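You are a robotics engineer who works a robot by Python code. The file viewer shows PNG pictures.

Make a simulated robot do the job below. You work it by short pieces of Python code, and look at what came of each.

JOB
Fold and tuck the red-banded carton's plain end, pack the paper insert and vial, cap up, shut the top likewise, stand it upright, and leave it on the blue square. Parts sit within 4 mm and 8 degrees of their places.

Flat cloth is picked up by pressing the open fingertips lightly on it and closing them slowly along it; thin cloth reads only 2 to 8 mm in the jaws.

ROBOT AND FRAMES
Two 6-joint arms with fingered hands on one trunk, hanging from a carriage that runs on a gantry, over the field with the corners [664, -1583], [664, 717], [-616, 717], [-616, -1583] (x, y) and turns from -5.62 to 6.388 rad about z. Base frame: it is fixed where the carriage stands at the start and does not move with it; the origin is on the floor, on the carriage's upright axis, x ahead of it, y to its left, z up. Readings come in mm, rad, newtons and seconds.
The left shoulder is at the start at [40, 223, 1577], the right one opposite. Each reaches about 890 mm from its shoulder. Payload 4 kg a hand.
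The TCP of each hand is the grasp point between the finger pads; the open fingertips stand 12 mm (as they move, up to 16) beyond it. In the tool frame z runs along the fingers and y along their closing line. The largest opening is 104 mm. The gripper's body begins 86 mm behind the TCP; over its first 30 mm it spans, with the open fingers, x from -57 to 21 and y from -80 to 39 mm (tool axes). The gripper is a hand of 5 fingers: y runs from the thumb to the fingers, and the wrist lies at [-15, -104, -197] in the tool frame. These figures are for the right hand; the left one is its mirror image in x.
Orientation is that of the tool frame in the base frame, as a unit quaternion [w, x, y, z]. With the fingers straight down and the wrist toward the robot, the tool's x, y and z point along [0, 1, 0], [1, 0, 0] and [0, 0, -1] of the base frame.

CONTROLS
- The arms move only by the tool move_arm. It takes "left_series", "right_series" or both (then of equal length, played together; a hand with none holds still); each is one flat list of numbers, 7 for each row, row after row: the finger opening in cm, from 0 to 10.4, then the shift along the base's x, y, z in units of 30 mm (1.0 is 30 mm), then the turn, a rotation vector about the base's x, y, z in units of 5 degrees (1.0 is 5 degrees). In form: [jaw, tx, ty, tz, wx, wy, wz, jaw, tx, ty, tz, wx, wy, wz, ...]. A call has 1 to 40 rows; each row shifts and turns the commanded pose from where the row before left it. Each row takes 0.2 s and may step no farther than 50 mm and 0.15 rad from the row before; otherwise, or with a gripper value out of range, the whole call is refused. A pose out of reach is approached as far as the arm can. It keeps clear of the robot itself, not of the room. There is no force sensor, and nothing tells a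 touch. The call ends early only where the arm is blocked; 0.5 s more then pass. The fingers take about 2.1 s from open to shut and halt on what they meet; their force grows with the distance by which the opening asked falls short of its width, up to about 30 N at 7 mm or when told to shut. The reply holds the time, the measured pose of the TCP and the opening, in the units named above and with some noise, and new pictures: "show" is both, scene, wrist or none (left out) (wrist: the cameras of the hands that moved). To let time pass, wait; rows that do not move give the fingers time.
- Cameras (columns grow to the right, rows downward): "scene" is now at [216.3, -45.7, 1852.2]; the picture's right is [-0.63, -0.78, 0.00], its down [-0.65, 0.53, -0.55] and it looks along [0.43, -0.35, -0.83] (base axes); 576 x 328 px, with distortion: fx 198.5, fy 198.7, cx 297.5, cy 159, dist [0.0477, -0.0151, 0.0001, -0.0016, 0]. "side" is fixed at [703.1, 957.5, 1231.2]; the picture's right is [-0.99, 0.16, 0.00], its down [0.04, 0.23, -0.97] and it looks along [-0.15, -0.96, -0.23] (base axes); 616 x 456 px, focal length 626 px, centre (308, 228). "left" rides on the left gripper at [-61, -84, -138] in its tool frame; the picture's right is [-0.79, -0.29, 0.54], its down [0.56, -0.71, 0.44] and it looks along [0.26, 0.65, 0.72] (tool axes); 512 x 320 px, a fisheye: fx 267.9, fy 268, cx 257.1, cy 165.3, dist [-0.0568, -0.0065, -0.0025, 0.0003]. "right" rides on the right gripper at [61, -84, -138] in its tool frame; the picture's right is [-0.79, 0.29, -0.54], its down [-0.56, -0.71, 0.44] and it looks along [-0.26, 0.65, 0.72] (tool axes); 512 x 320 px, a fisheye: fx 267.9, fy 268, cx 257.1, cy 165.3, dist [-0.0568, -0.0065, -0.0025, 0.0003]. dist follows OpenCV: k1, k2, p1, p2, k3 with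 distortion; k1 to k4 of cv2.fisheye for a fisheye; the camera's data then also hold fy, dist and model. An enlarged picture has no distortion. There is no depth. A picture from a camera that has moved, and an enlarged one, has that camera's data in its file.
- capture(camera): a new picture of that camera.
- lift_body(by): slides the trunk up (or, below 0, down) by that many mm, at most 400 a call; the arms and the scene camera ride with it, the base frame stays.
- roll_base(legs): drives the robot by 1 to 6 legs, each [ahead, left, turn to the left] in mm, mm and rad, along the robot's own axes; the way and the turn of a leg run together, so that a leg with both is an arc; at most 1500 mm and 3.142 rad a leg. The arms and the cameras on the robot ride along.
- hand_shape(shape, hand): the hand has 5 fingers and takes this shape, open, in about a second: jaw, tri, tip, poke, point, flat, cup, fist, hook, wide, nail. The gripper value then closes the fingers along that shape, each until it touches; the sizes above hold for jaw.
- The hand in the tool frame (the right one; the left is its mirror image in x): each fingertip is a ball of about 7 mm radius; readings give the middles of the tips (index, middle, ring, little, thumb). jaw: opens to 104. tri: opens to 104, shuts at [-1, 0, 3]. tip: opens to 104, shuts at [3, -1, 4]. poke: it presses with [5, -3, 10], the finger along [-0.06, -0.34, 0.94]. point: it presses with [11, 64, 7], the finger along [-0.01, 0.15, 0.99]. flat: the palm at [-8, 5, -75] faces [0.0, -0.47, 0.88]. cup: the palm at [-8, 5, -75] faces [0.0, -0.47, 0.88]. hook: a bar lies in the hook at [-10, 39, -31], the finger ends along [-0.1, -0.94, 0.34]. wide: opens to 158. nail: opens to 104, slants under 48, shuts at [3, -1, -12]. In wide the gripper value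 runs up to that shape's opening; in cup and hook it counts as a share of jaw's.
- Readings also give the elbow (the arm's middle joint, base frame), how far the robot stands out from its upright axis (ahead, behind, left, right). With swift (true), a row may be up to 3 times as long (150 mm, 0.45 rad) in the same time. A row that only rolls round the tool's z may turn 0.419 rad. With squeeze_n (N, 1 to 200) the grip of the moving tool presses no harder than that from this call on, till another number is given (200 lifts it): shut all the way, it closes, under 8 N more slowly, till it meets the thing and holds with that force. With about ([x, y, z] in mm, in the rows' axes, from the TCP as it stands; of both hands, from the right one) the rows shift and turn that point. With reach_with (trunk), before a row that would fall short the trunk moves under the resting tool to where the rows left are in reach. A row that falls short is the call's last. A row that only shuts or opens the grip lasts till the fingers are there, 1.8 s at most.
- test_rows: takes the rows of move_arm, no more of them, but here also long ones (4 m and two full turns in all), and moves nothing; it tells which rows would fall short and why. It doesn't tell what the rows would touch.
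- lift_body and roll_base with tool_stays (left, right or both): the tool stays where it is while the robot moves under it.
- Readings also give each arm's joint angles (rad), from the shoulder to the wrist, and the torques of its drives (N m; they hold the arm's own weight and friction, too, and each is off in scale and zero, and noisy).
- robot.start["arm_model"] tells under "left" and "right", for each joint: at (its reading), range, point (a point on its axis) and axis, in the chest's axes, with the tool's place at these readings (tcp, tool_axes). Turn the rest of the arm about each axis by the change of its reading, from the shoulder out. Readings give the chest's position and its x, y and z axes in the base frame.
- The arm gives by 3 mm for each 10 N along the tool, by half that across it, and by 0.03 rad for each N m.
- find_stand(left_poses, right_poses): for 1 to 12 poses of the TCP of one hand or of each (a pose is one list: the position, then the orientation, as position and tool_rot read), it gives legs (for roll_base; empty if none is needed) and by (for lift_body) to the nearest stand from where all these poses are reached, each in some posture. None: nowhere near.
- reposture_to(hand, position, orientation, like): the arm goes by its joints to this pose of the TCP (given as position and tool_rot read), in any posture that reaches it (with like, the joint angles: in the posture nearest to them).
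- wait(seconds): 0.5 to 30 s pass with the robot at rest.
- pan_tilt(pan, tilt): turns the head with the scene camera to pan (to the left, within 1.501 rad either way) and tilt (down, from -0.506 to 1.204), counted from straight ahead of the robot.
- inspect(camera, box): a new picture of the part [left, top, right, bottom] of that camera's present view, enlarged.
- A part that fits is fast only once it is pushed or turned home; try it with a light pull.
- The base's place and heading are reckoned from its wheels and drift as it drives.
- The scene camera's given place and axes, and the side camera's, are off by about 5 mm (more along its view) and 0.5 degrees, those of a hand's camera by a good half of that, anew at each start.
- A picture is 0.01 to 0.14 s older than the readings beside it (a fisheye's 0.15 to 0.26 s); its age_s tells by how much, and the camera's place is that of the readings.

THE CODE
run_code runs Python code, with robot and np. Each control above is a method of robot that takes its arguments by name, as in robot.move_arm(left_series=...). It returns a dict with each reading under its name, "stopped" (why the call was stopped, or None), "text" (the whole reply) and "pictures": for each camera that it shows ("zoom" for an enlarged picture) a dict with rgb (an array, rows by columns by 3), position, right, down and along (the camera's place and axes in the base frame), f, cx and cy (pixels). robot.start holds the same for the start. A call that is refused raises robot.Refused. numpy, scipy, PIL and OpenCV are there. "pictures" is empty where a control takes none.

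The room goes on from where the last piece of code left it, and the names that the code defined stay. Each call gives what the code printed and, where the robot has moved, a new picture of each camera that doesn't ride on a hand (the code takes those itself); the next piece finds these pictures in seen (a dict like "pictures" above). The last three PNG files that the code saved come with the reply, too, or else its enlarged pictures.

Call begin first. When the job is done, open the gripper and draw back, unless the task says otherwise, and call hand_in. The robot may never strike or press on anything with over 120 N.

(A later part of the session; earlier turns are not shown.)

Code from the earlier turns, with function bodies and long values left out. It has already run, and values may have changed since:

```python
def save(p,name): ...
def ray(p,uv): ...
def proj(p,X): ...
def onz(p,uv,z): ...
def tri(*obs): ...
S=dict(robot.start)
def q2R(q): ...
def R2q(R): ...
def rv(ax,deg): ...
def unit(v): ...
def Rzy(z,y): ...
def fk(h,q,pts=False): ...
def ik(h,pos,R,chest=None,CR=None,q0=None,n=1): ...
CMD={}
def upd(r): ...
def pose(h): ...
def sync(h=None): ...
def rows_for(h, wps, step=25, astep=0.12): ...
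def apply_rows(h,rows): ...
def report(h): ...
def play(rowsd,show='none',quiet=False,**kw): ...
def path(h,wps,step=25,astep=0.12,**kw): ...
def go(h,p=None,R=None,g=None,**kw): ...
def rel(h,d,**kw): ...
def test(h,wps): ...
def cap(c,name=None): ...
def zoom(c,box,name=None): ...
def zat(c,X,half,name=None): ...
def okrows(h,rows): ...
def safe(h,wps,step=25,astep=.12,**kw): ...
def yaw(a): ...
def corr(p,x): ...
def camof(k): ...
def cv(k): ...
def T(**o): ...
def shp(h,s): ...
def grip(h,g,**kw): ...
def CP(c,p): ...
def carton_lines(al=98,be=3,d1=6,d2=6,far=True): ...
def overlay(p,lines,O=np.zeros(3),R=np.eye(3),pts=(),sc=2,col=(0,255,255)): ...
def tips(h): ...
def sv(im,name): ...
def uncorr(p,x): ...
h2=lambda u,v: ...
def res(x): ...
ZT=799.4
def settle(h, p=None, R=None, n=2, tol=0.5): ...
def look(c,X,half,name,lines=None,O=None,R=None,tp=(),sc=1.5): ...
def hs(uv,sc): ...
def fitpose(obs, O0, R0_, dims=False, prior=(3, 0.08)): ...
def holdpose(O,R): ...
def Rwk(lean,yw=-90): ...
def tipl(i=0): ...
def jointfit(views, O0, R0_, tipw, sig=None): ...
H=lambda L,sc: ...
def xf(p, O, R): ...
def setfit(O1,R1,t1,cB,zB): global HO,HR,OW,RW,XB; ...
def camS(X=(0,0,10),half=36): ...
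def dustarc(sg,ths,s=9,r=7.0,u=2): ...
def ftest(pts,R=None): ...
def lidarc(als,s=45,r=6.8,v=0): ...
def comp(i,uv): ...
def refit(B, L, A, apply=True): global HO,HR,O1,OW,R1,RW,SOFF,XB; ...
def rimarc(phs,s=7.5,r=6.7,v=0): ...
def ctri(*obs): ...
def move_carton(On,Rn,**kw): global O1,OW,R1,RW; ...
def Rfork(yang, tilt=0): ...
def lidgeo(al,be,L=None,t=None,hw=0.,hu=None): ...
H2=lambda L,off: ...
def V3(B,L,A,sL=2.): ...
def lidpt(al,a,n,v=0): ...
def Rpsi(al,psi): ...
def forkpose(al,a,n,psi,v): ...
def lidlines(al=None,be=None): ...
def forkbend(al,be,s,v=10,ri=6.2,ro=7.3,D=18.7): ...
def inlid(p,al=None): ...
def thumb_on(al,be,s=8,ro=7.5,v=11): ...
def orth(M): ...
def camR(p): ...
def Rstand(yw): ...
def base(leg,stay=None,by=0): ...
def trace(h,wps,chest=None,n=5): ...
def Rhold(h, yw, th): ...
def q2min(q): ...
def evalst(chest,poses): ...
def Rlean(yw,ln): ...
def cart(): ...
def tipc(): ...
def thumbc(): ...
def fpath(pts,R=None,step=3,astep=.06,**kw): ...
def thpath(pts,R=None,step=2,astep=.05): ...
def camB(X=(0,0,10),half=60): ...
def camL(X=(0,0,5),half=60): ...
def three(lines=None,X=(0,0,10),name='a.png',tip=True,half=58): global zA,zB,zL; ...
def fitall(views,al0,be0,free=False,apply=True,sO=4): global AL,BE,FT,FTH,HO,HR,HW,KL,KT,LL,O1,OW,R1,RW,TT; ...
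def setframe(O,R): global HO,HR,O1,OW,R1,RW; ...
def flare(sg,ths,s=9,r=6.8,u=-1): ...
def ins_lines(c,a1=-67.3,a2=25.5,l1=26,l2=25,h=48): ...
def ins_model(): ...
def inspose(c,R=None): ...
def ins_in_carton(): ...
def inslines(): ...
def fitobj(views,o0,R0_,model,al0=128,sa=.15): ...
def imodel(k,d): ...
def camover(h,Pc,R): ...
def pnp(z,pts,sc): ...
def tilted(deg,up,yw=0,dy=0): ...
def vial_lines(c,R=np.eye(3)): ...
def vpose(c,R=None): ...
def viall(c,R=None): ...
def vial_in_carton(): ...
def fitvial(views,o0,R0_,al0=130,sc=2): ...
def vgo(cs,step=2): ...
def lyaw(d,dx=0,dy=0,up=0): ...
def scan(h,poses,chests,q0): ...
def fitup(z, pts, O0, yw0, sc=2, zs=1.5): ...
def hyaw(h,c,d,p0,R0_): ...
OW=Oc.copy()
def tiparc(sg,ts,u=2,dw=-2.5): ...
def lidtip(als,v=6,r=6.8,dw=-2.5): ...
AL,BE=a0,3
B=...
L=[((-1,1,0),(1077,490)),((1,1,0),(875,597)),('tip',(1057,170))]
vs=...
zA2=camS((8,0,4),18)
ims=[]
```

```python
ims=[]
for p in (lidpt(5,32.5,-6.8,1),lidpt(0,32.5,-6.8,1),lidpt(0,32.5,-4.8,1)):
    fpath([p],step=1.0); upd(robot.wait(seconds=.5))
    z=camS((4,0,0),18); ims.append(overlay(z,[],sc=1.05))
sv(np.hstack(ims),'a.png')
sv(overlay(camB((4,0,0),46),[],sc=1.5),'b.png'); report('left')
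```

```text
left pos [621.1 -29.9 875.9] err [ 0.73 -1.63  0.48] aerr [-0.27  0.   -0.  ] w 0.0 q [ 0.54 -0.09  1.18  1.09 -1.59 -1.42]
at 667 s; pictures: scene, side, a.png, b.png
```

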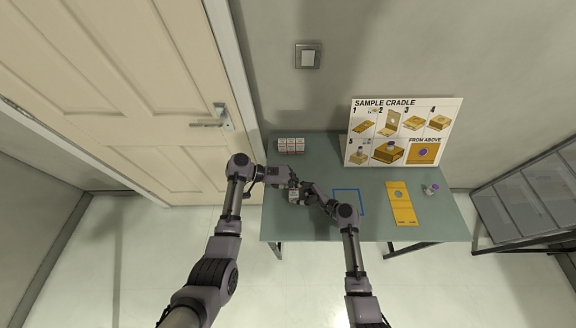

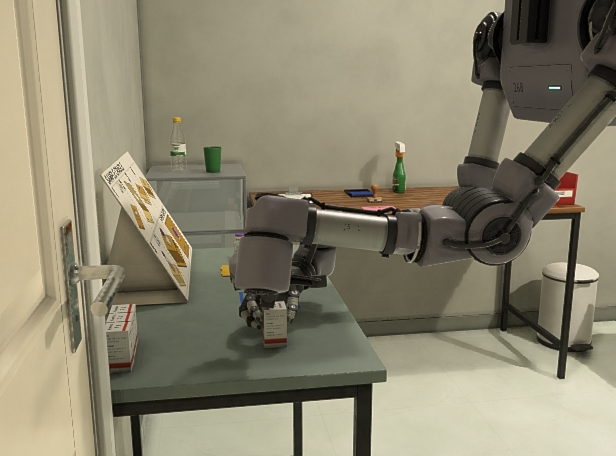

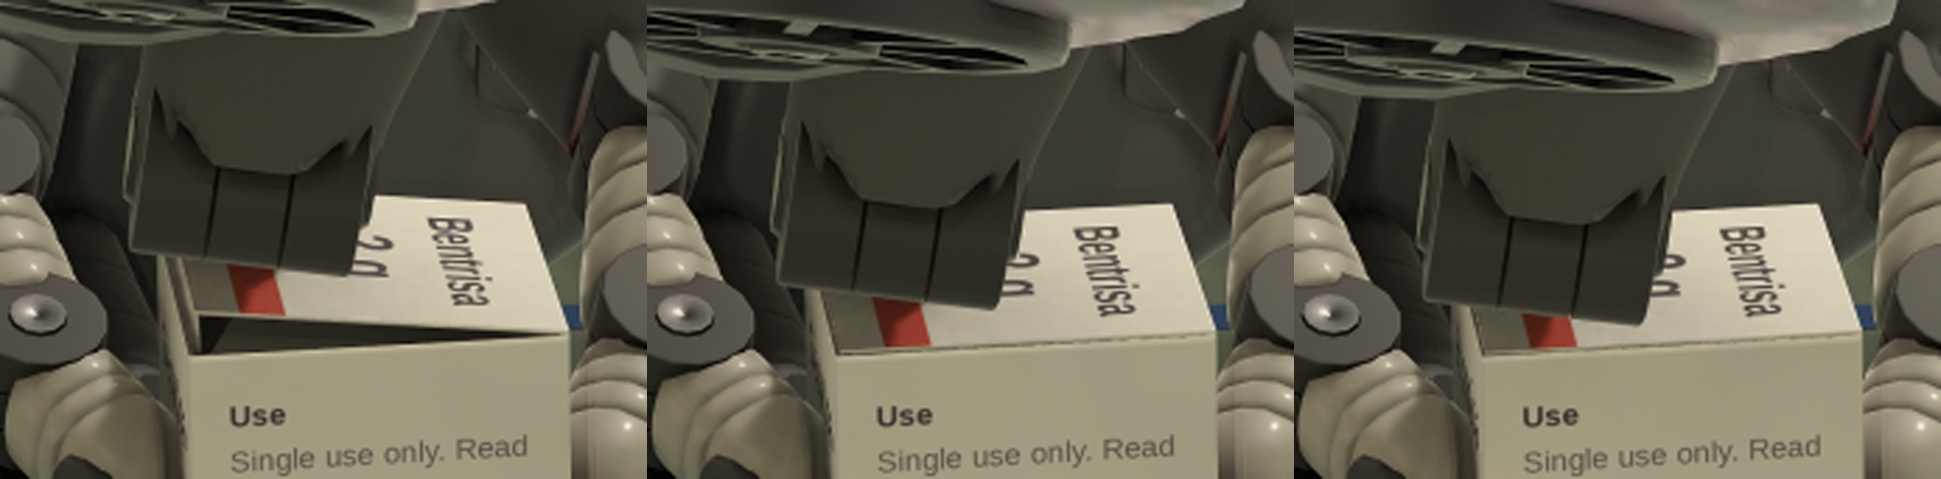

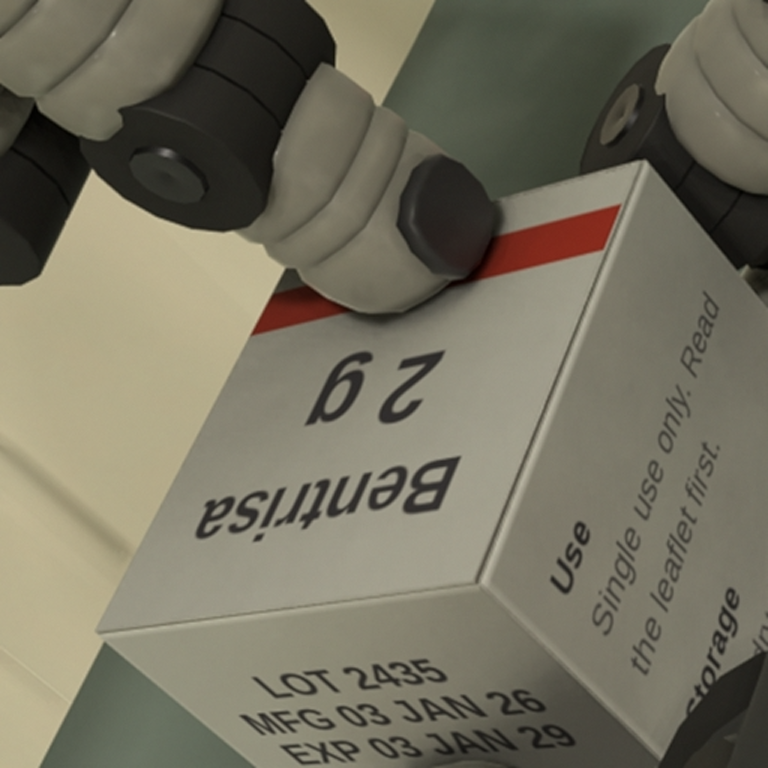

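```python
fpath([lidpt(0,32.5,-3.6,1)],step=.6); upd(robot.wait(seconds=.5))
fpath([(14,1,12),(14,5,40)],step=5)
p=CMD['left'][0].copy()
safe('left',[(p+[-40,110,90],Rwk(42))],step=20,astep=.1,quiet=True)
upd(robot.wait(seconds=3))
sv(overlay(camS((0,0,-25),34),[],sc=1.8),'a.png')
sv(overlay(camB((4,0,0),46),[],sc=1.5),'b.png')
sv(overlay(camL((0,0,-20),30),[],sc=1.5),'c.png')
```

```text
at 675 s; pictures: scene, side, a.png, b.png, c.png
```

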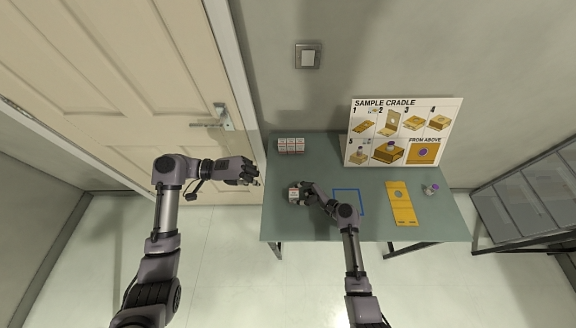

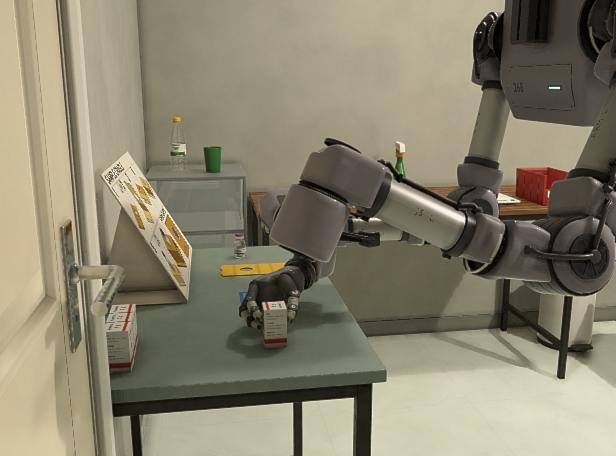

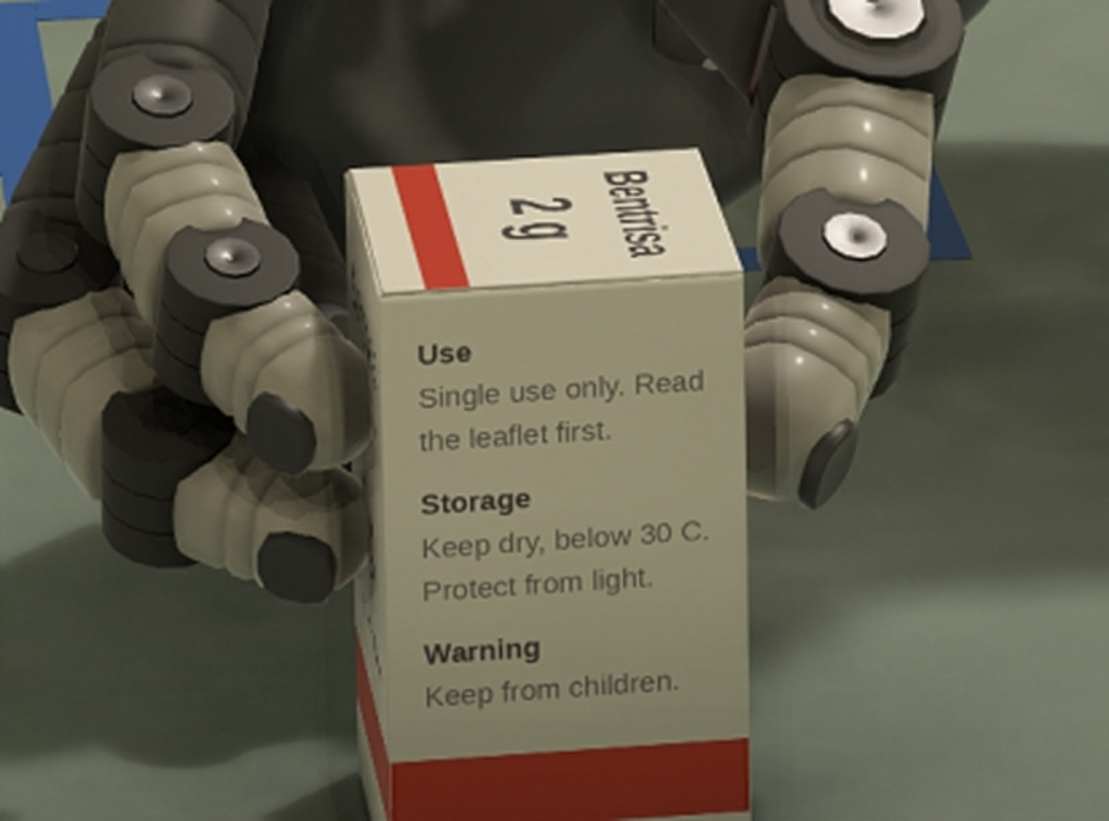

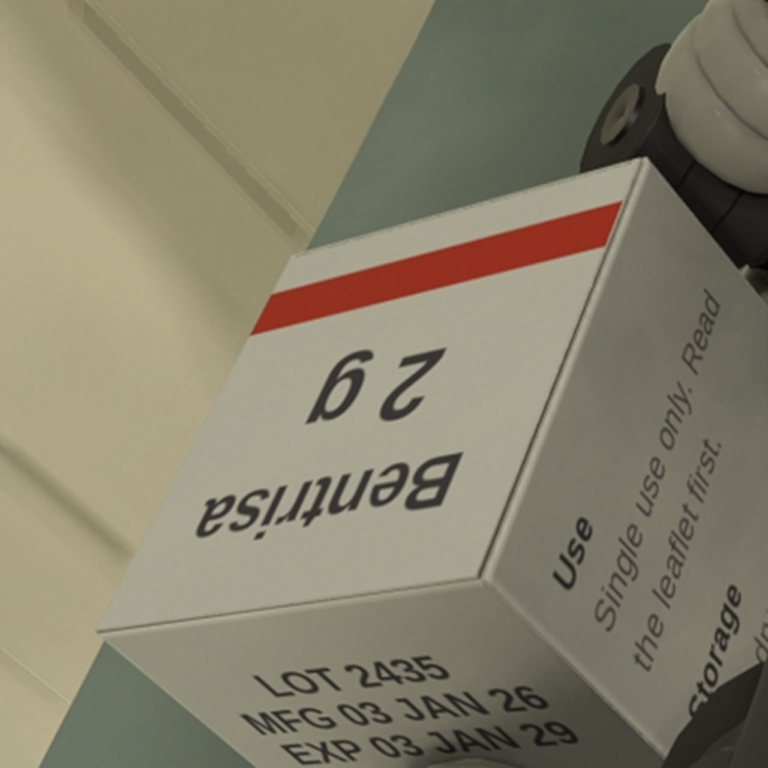

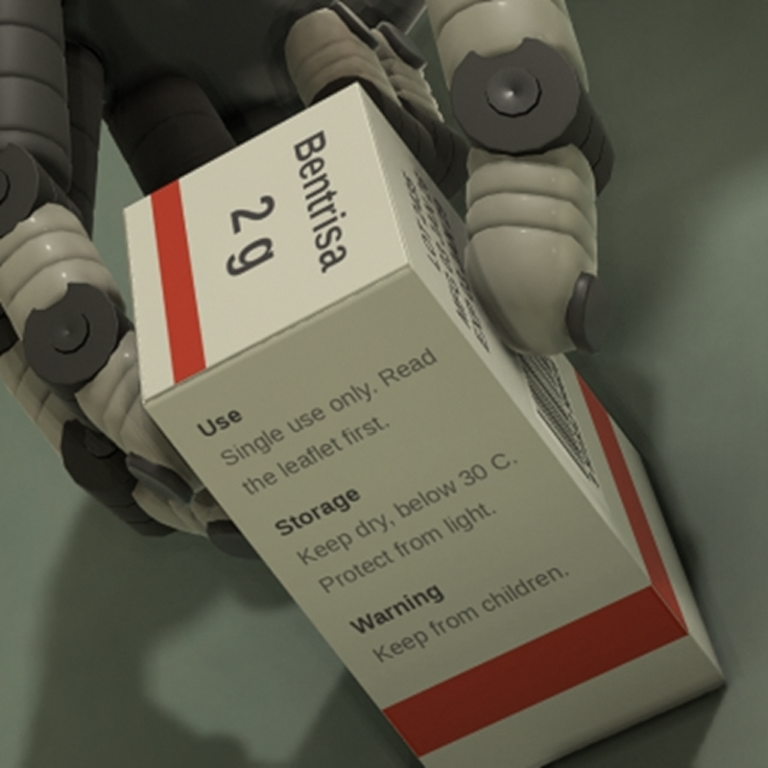

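```python
sc_=seen['scene']; sd=seen['side']
print('purple vial',tri((sc_,(436,187)),(sd,(239,235))))
print('cradle',[onz(sc_,uv,ZT).round() for uv in [(386,181),(404,181),(417,224),(395,226)]])
print('square',[onz(sc_,uv,ZT).round() for uv in [(333,189),(360,189),(364,215)]])
ims=[overlay(camS((0,0,-62),16),[],sc=1.4)]
rel('right',[0,0,5],step=1.5); upd(robot.wait(seconds=3))
ims.append(overlay(camS((0,0,-62),16),[],sc=1.4))
sv(np.hstack(ims),'a.png')
```

```text
purple vial (array([ 635.28, -590.13,  853.49]), array([5.13, 5.13]))
cradle [array([ 695., -430.,  799.]), array([ 694., -508.,  799.]), array([ 511., -502.,  799.]), array([ 504., -416.,  799.])]
square [array([ 658., -195.,  799.]), array([ 658., -310.,  799.]), array([ 546., -306.,  799.])]
right pos [602.1 -33.1 850.5] err [-1.61  0.86  0.5 ] aerr [ 0.19 -0.31  0.1 ] w 34.3 q [ 0.12 -0.16  1.48  1.04 -0.91  0.05]
at 679 s; pictures: scene, side, a.png
```

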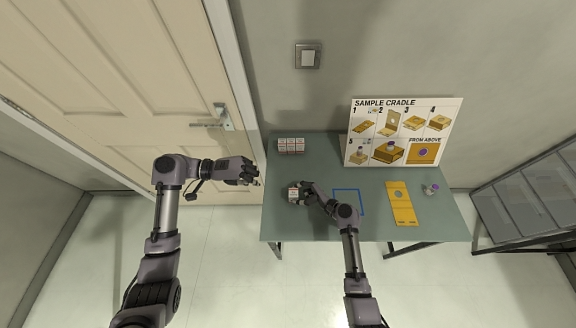

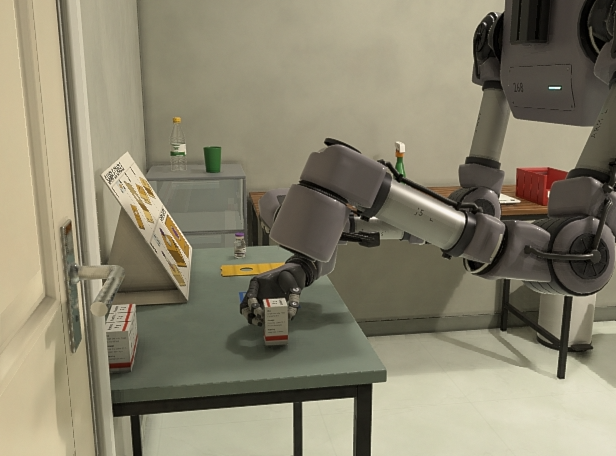

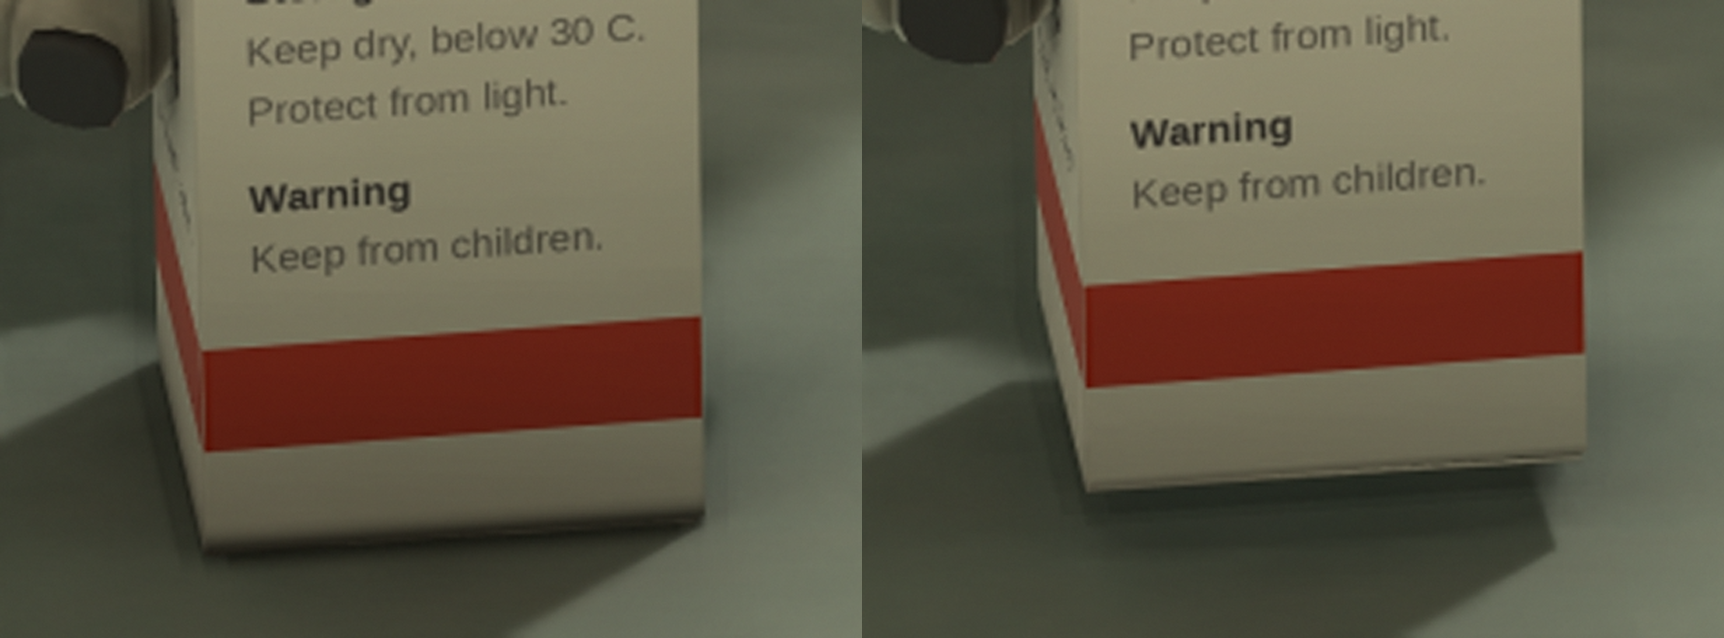

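```python
SQ=np.array([592.,-254.5])
Ocur=OW+[0,0,5]
d=np.r_[SQ-np.array([601.5,-31.5]),0]; print(d)
p=CMD['right'][0].copy()
trace('right',[(p+d+[0,0,3],None)])
safe('right',[(p+[0,0,3],None),(p+d+[0,0,3],None)],step=8); upd(robot.wait(seconds=1))
Ot=np.r_[SQ,ZT+68+8]
zs=look('side',Ot+[0,0,-45],50,'a.png',[],sc=1.8)
zc=zat('scene',Ot+[0,0,-60],26); sv(overlay(zc,[],sc=1.8),'b.png')
zr=CP('right',cap('right')); sv(overlay(zr,[],sc=2.2),'c.png')
```

```text
[  -9.5 -223.     0. ]
1.0 [ 0.13  0.39  1.4   1.64 -0.97 -0.05] err 0.000
right pos [ 595.8 -257.9  853.7] err [ 1.59 -0.94  0.7 ] aerr [ 0.19 -0.18  0.19] w 34.3 q [ 0.14  0.39  1.38  1.65 -0.97 -0.07]
at 687 s; pictures: scene, side, a.png, b.png, c.png
```

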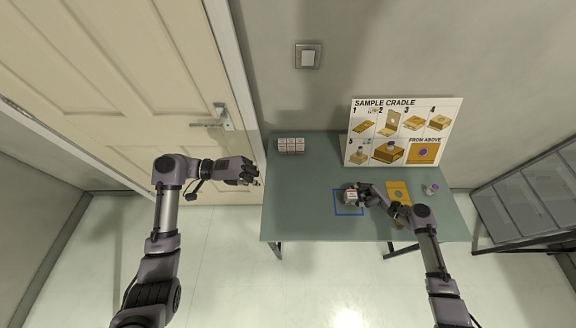

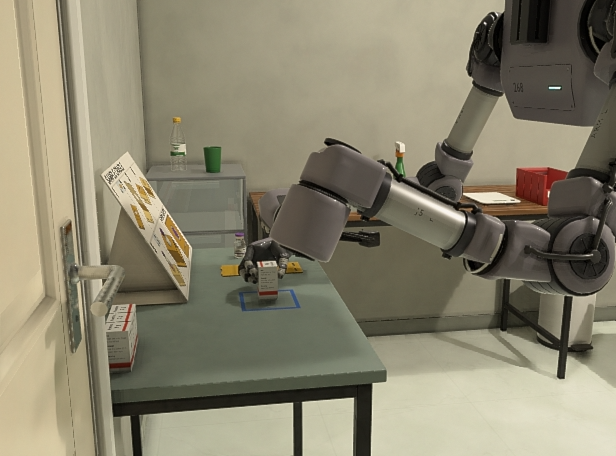

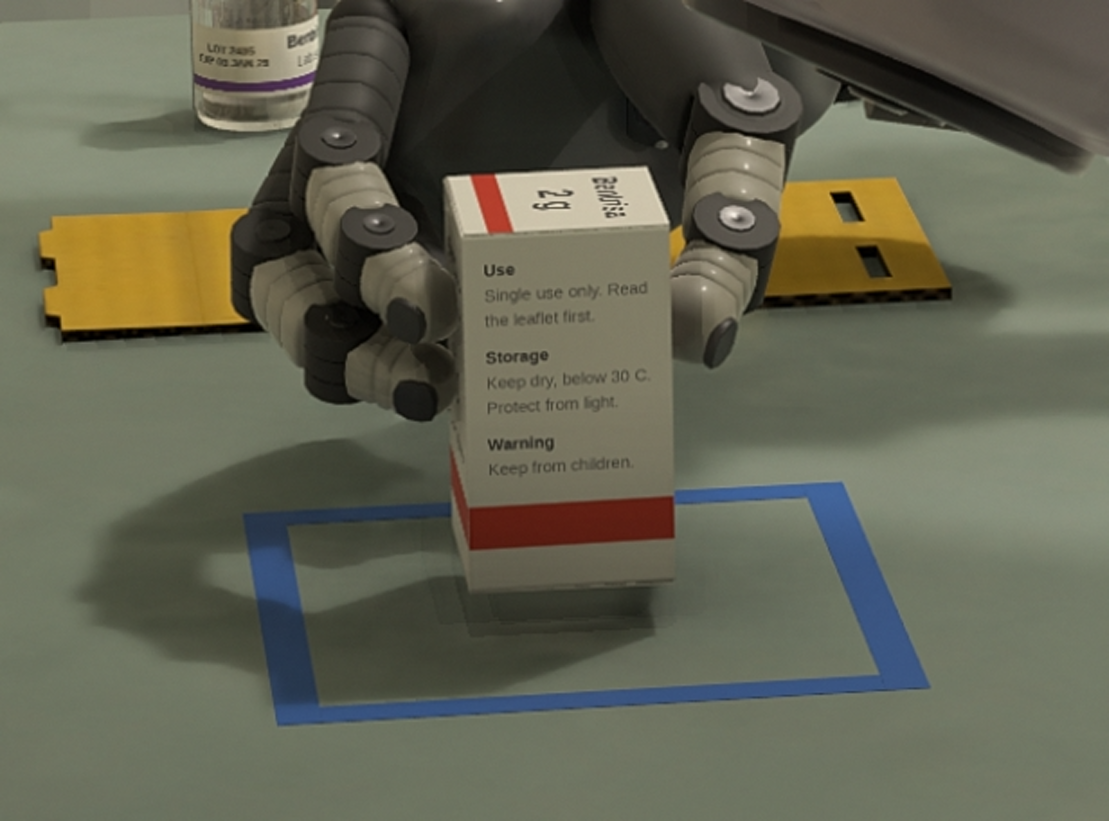

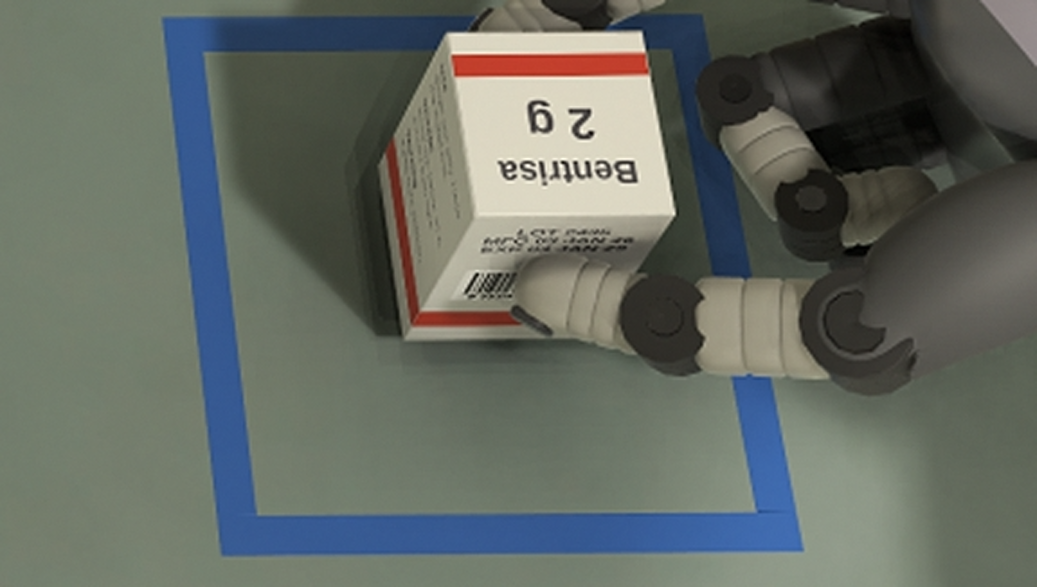

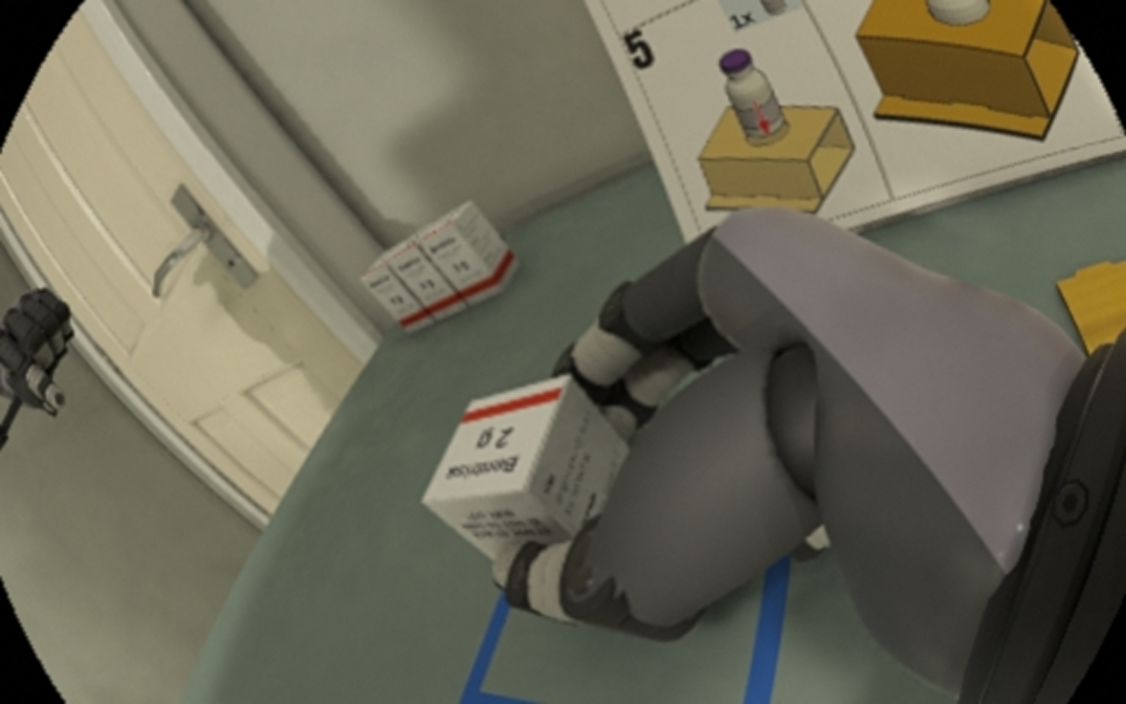

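```python
sq=np.array([onz(zc,hs(uv,1.8),ZT) for uv in [(162,17),(703,14),(803,550),(220,555)]]); print(sq)
top=np.array([onz(zc,hs(uv,1.8),ZT+76) for uv in [(447,32),(641,31),(676,214),(475,216)]]); print(top)
off=top.mean(0)-sq.mean(0); print('offset',off, 'bottom corner',onz(zc,hs((406,340),1.8),ZT+8)-sq.mean(0))
rel('right',[-off[0],-off[1],0],step=3,quiet=True)
rel('right',[0,0,-6],step=2,quiet=True); upd(robot.wait(seconds=.5))
Ob=np.r_[SQ,ZT]
ims=[overlay(CP('side',zat('side',Ob+[0,0,6],16)),[],sc=1.4)]
rel('right',[0,0,-2],step=1); upd(robot.wait(seconds=.5))
ims.append(overlay(CP('side',zat('side',Ob+[0,0,6],16)),[],sc=1.4))
sv(np.hstack(ims),'a.png')
```

```text
[[ 660.51 -190.64  799.4 ]
 [ 660.1  -307.12  799.4 ]
 [ 544.   -306.51  799.4 ]
 [ 544.1  -190.15  799.4 ]]
[[ 622.56 -230.94  875.4 ]
 [ 622.41 -268.6   875.4 ]
 [ 584.95 -268.89  875.4 ]
 [ 584.91 -230.87  875.4 ]]
offset [ 1.53 -1.22 76.  ] bottom corner [-16.95  17.3    8.  ]
right pos [ 594.9 -258.   845. ] err [ 2.22 -2.26  0.  ] aerr [ 0.19 -0.18  0.19] w 34.3 q [ 0.14  0.39  1.35  1.66 -0.97 -0.1 ]
at 690 s; pictures: scene, side, a.png
```

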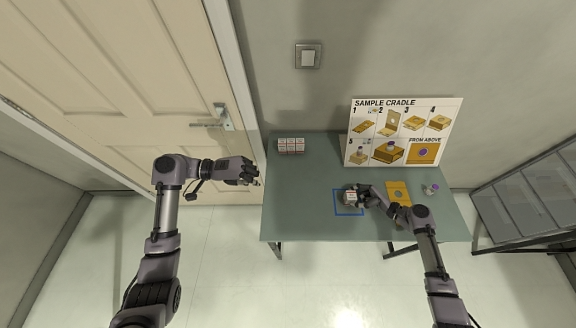

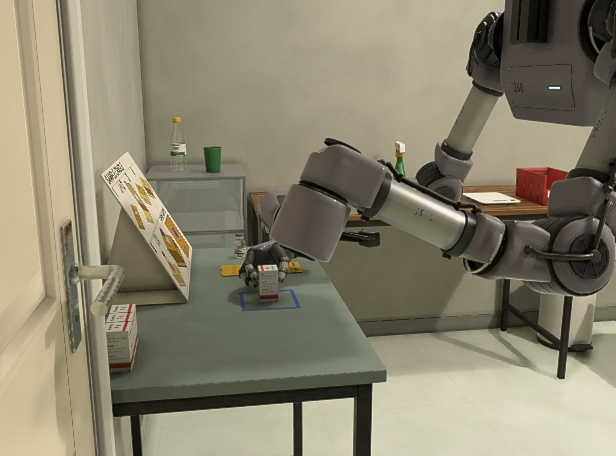

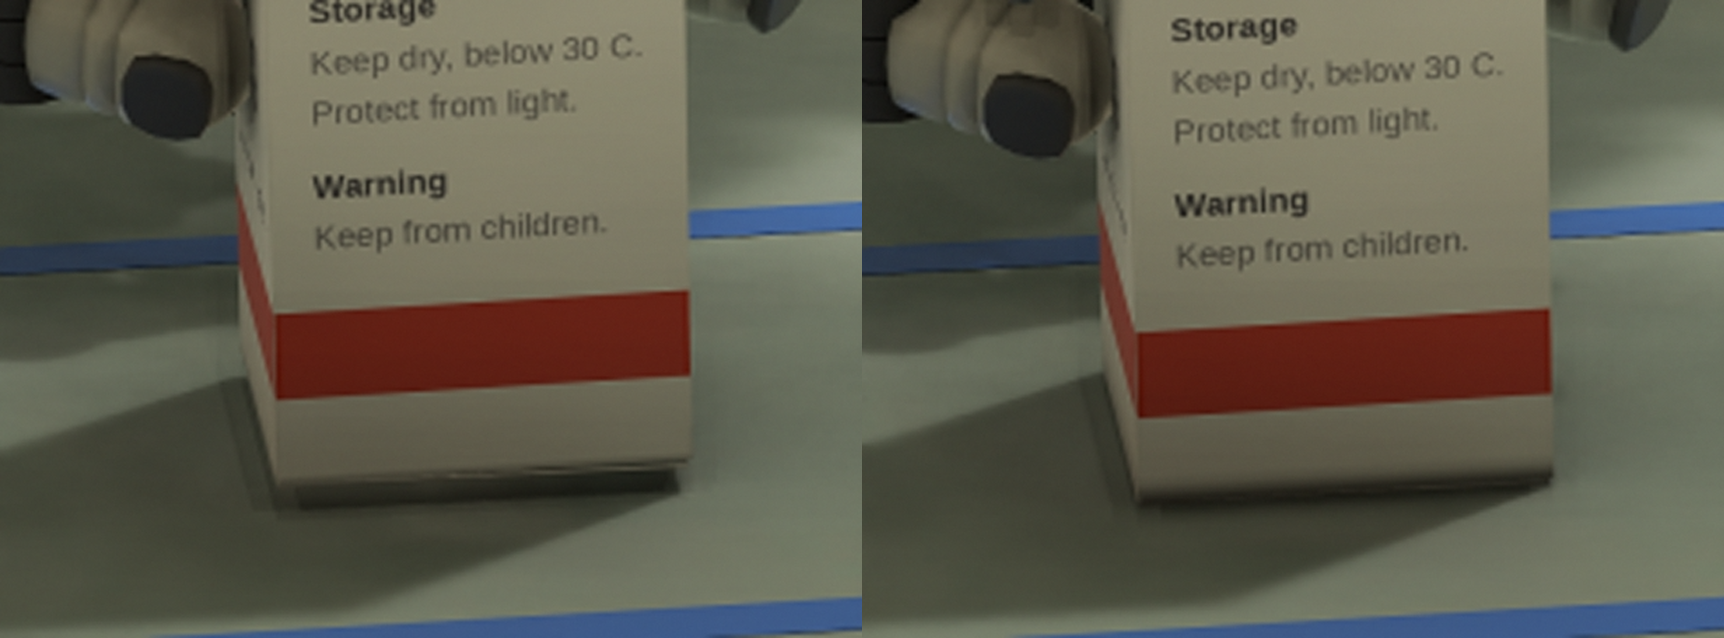

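```python
rel('right',[0,0,-0.8],step=.8,quiet=True)
grip('right',42); grip('right',74); upd(robot.wait(seconds=.5))
p=CMD['right'][0].copy()
safe('right',[(p+[0,-12,12],None),(p+[0,-45,60],None)],step=6); upd(robot.wait(seconds=2))
Ot=np.r_[SQ,ZT+68]
look('right',Ot+[0,0,-30],52,'a.png',[],sc=1.8)
look('side',Ot+[0,0,-35],44,'b.png',[],sc=1.8)
zc=zat('scene',Ot+[0,0,-60],26); sv(overlay(zc,[],sc=1.8),'c.png')
```

```text
right pos [ 593.7 -303.   904. ] err [ 1.02 -2.26 -0.2 ] aerr [ 0.12 -0.25  0.14] w 72.6 q [ 0.12  0.54  1.49  1.74 -0.97  0.04]
at 698 s; pictures: scene, side, a.png, b.png, c.png
```

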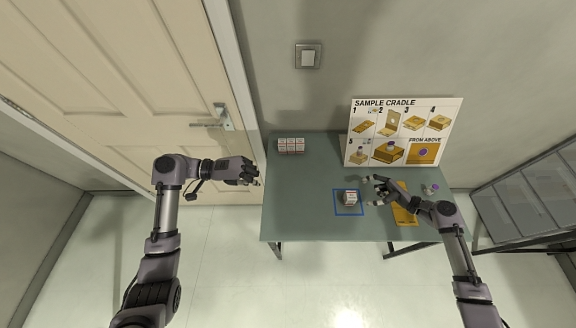

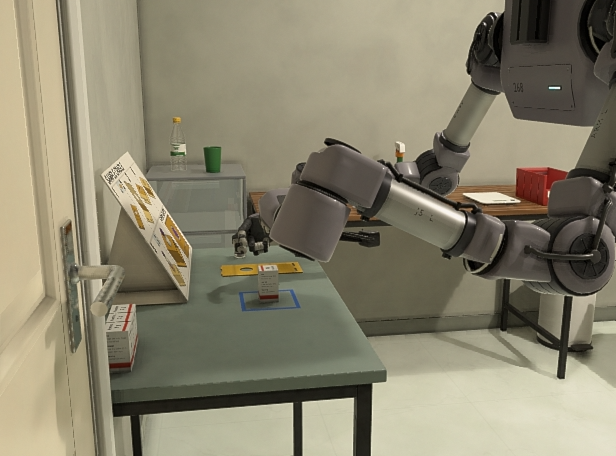

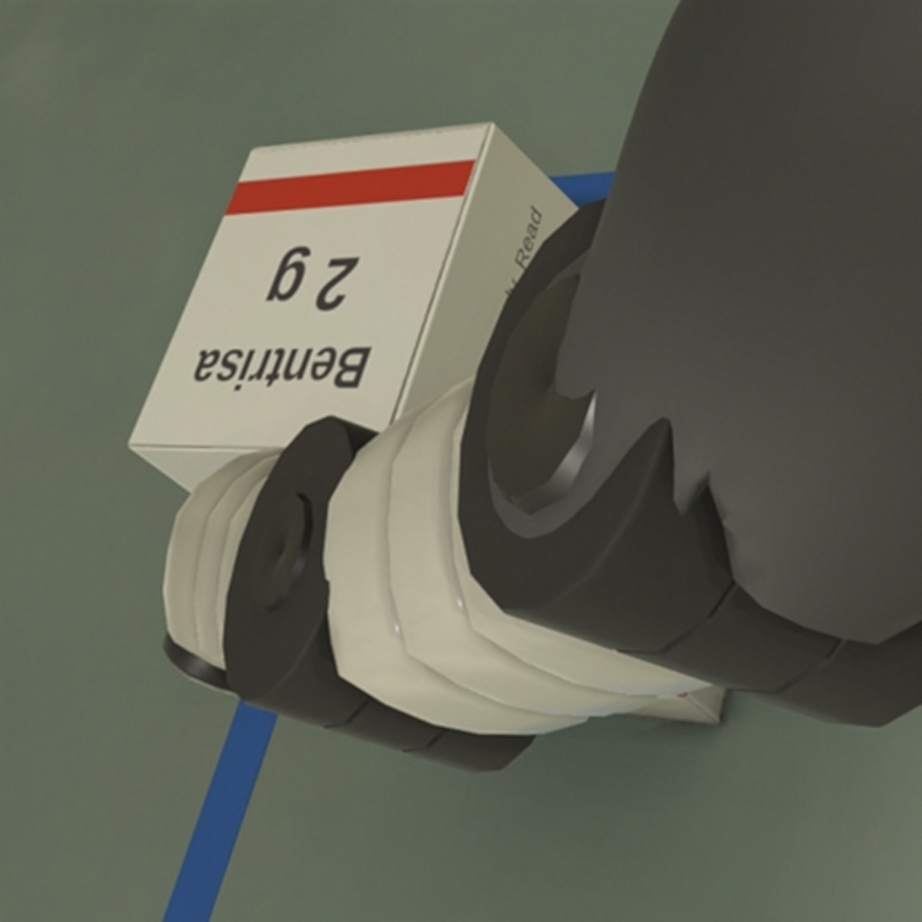

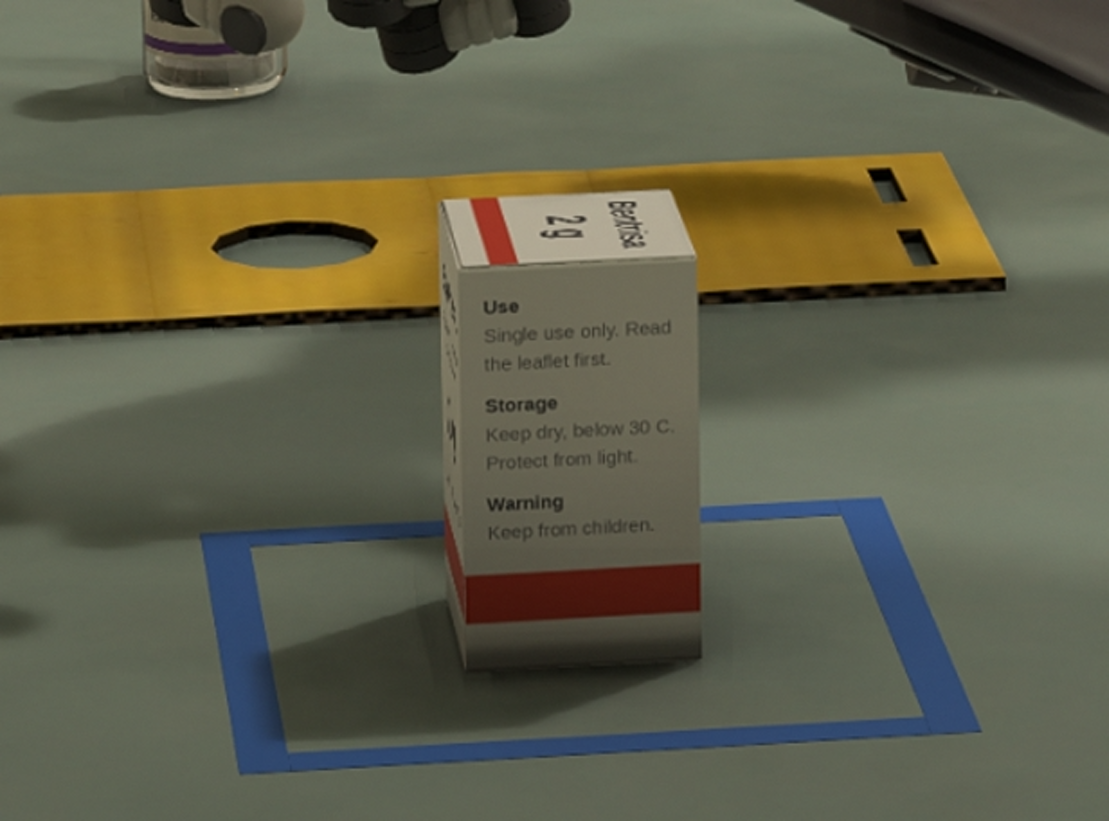

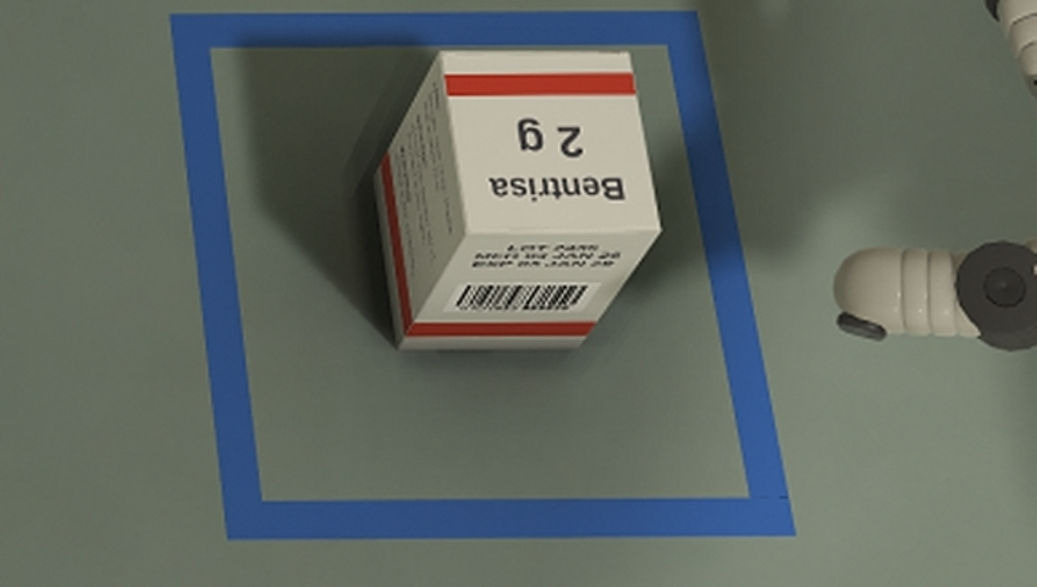

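```python
p=CMD['right'][0].copy()
safe('right',[(p+[-40,0,25],None),(p+[-100,-15,30],None)],step=15,quiet=True); upd(robot.wait(seconds=1))
look('right',Ot+[0,0,-34],40,'a.png',[],sc=1.8)
safe('right',[(p+[-120,-30,110],None)],step=20,quiet=True); grip('right',104)
p=CMD['left'][0].copy()
safe('left',[(p+[-60,40,20],None)],step=20,quiet=True)
shp('left','jaw'); upd(robot.wait(seconds=10))
print(S['left_gripper_width'],S['right_gripper_width'],S['left_position'],S['right_position'])
zc=zoom('scene',[250,110,480,250]); sv(overlay(zc,[],sc=2),'b.png')
zc2=zat('scene',Ot+[0,0,-60],26)
look('side',Ot+[0,0,-35],30,'c.png',[],sc=1.8)
```

```text
98.3 102.6 [521.1, 127.5, 1021.4] [472.4, -331.3, 1012.9]
at 716 s; pictures: scene, side, a.png, b.png, c.png
```

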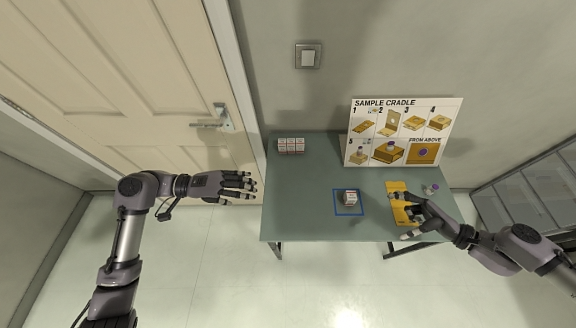

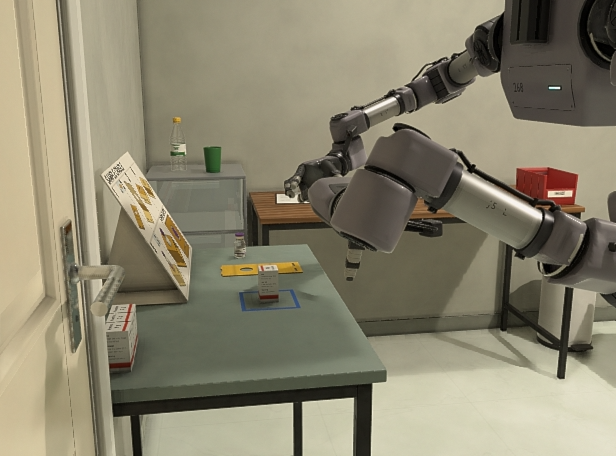

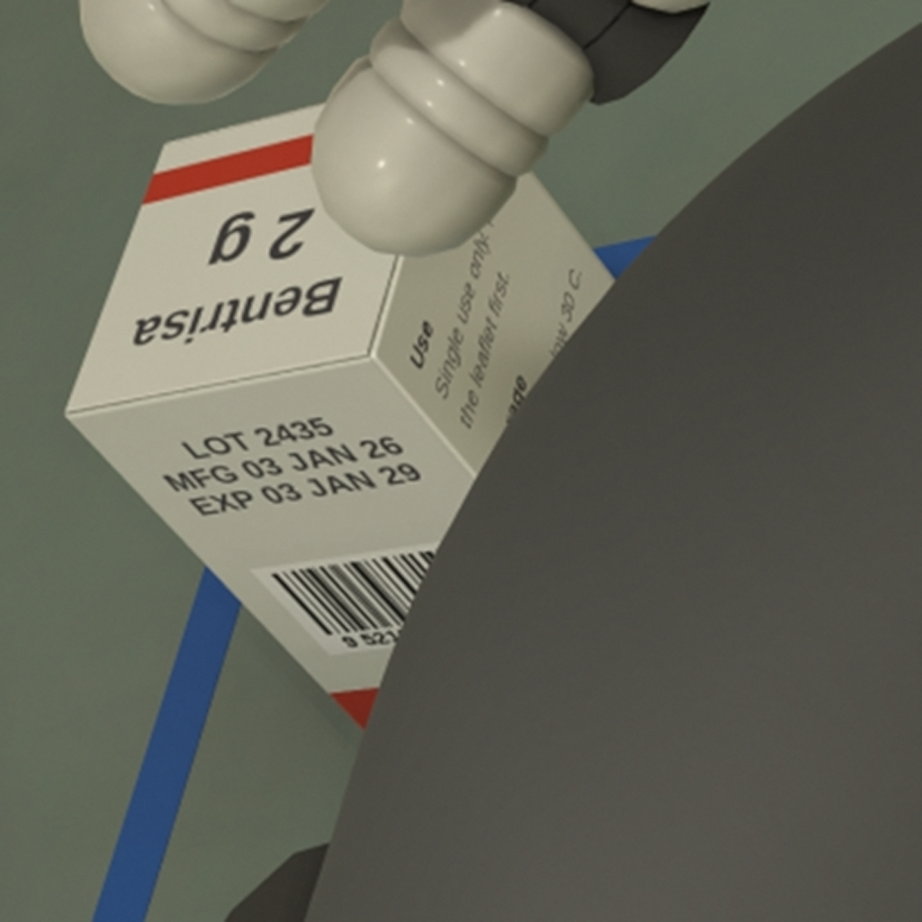

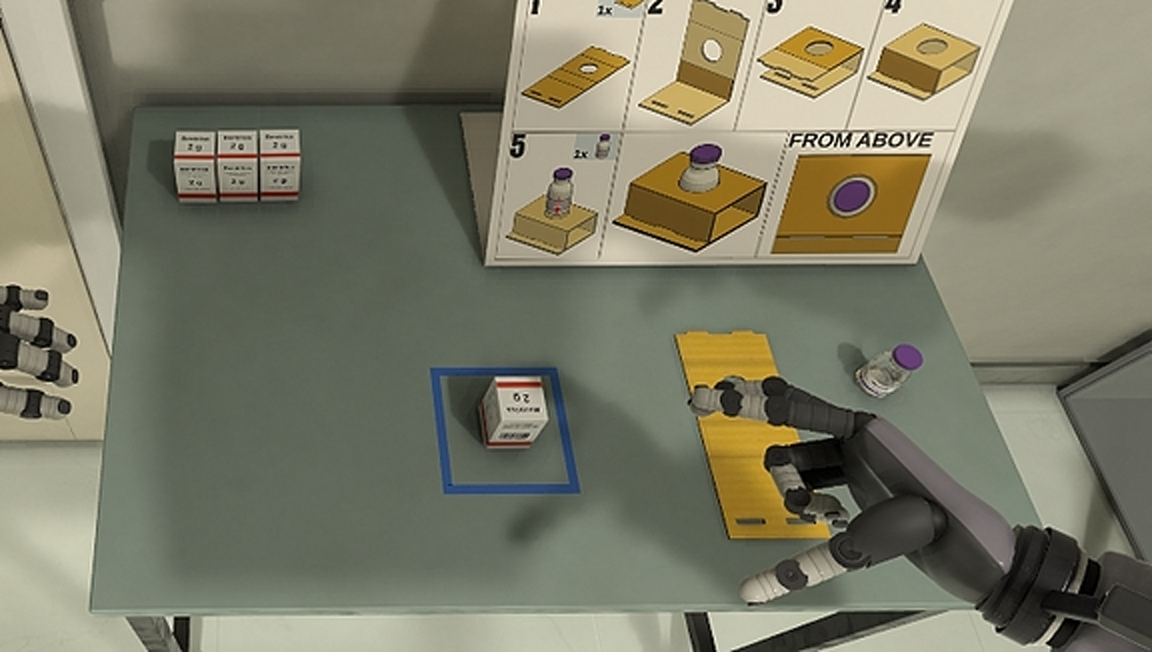

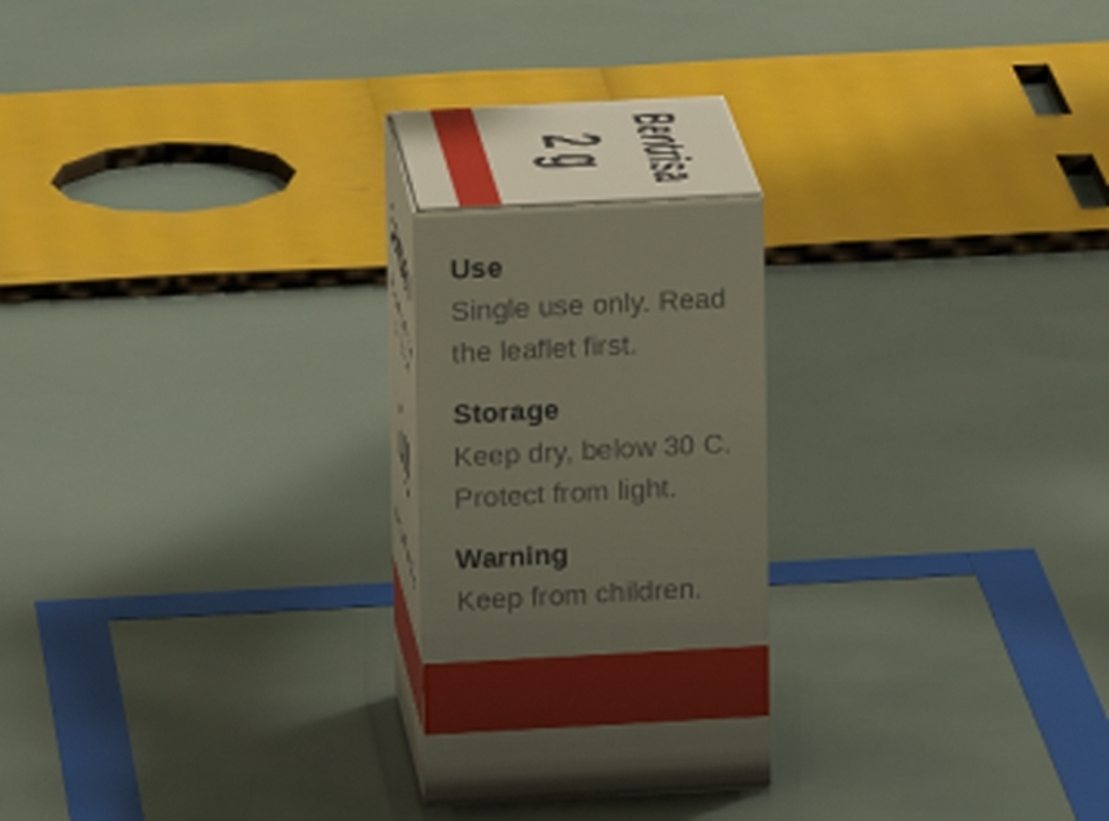

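Request:
hand_in()

```text
Handed in.
```

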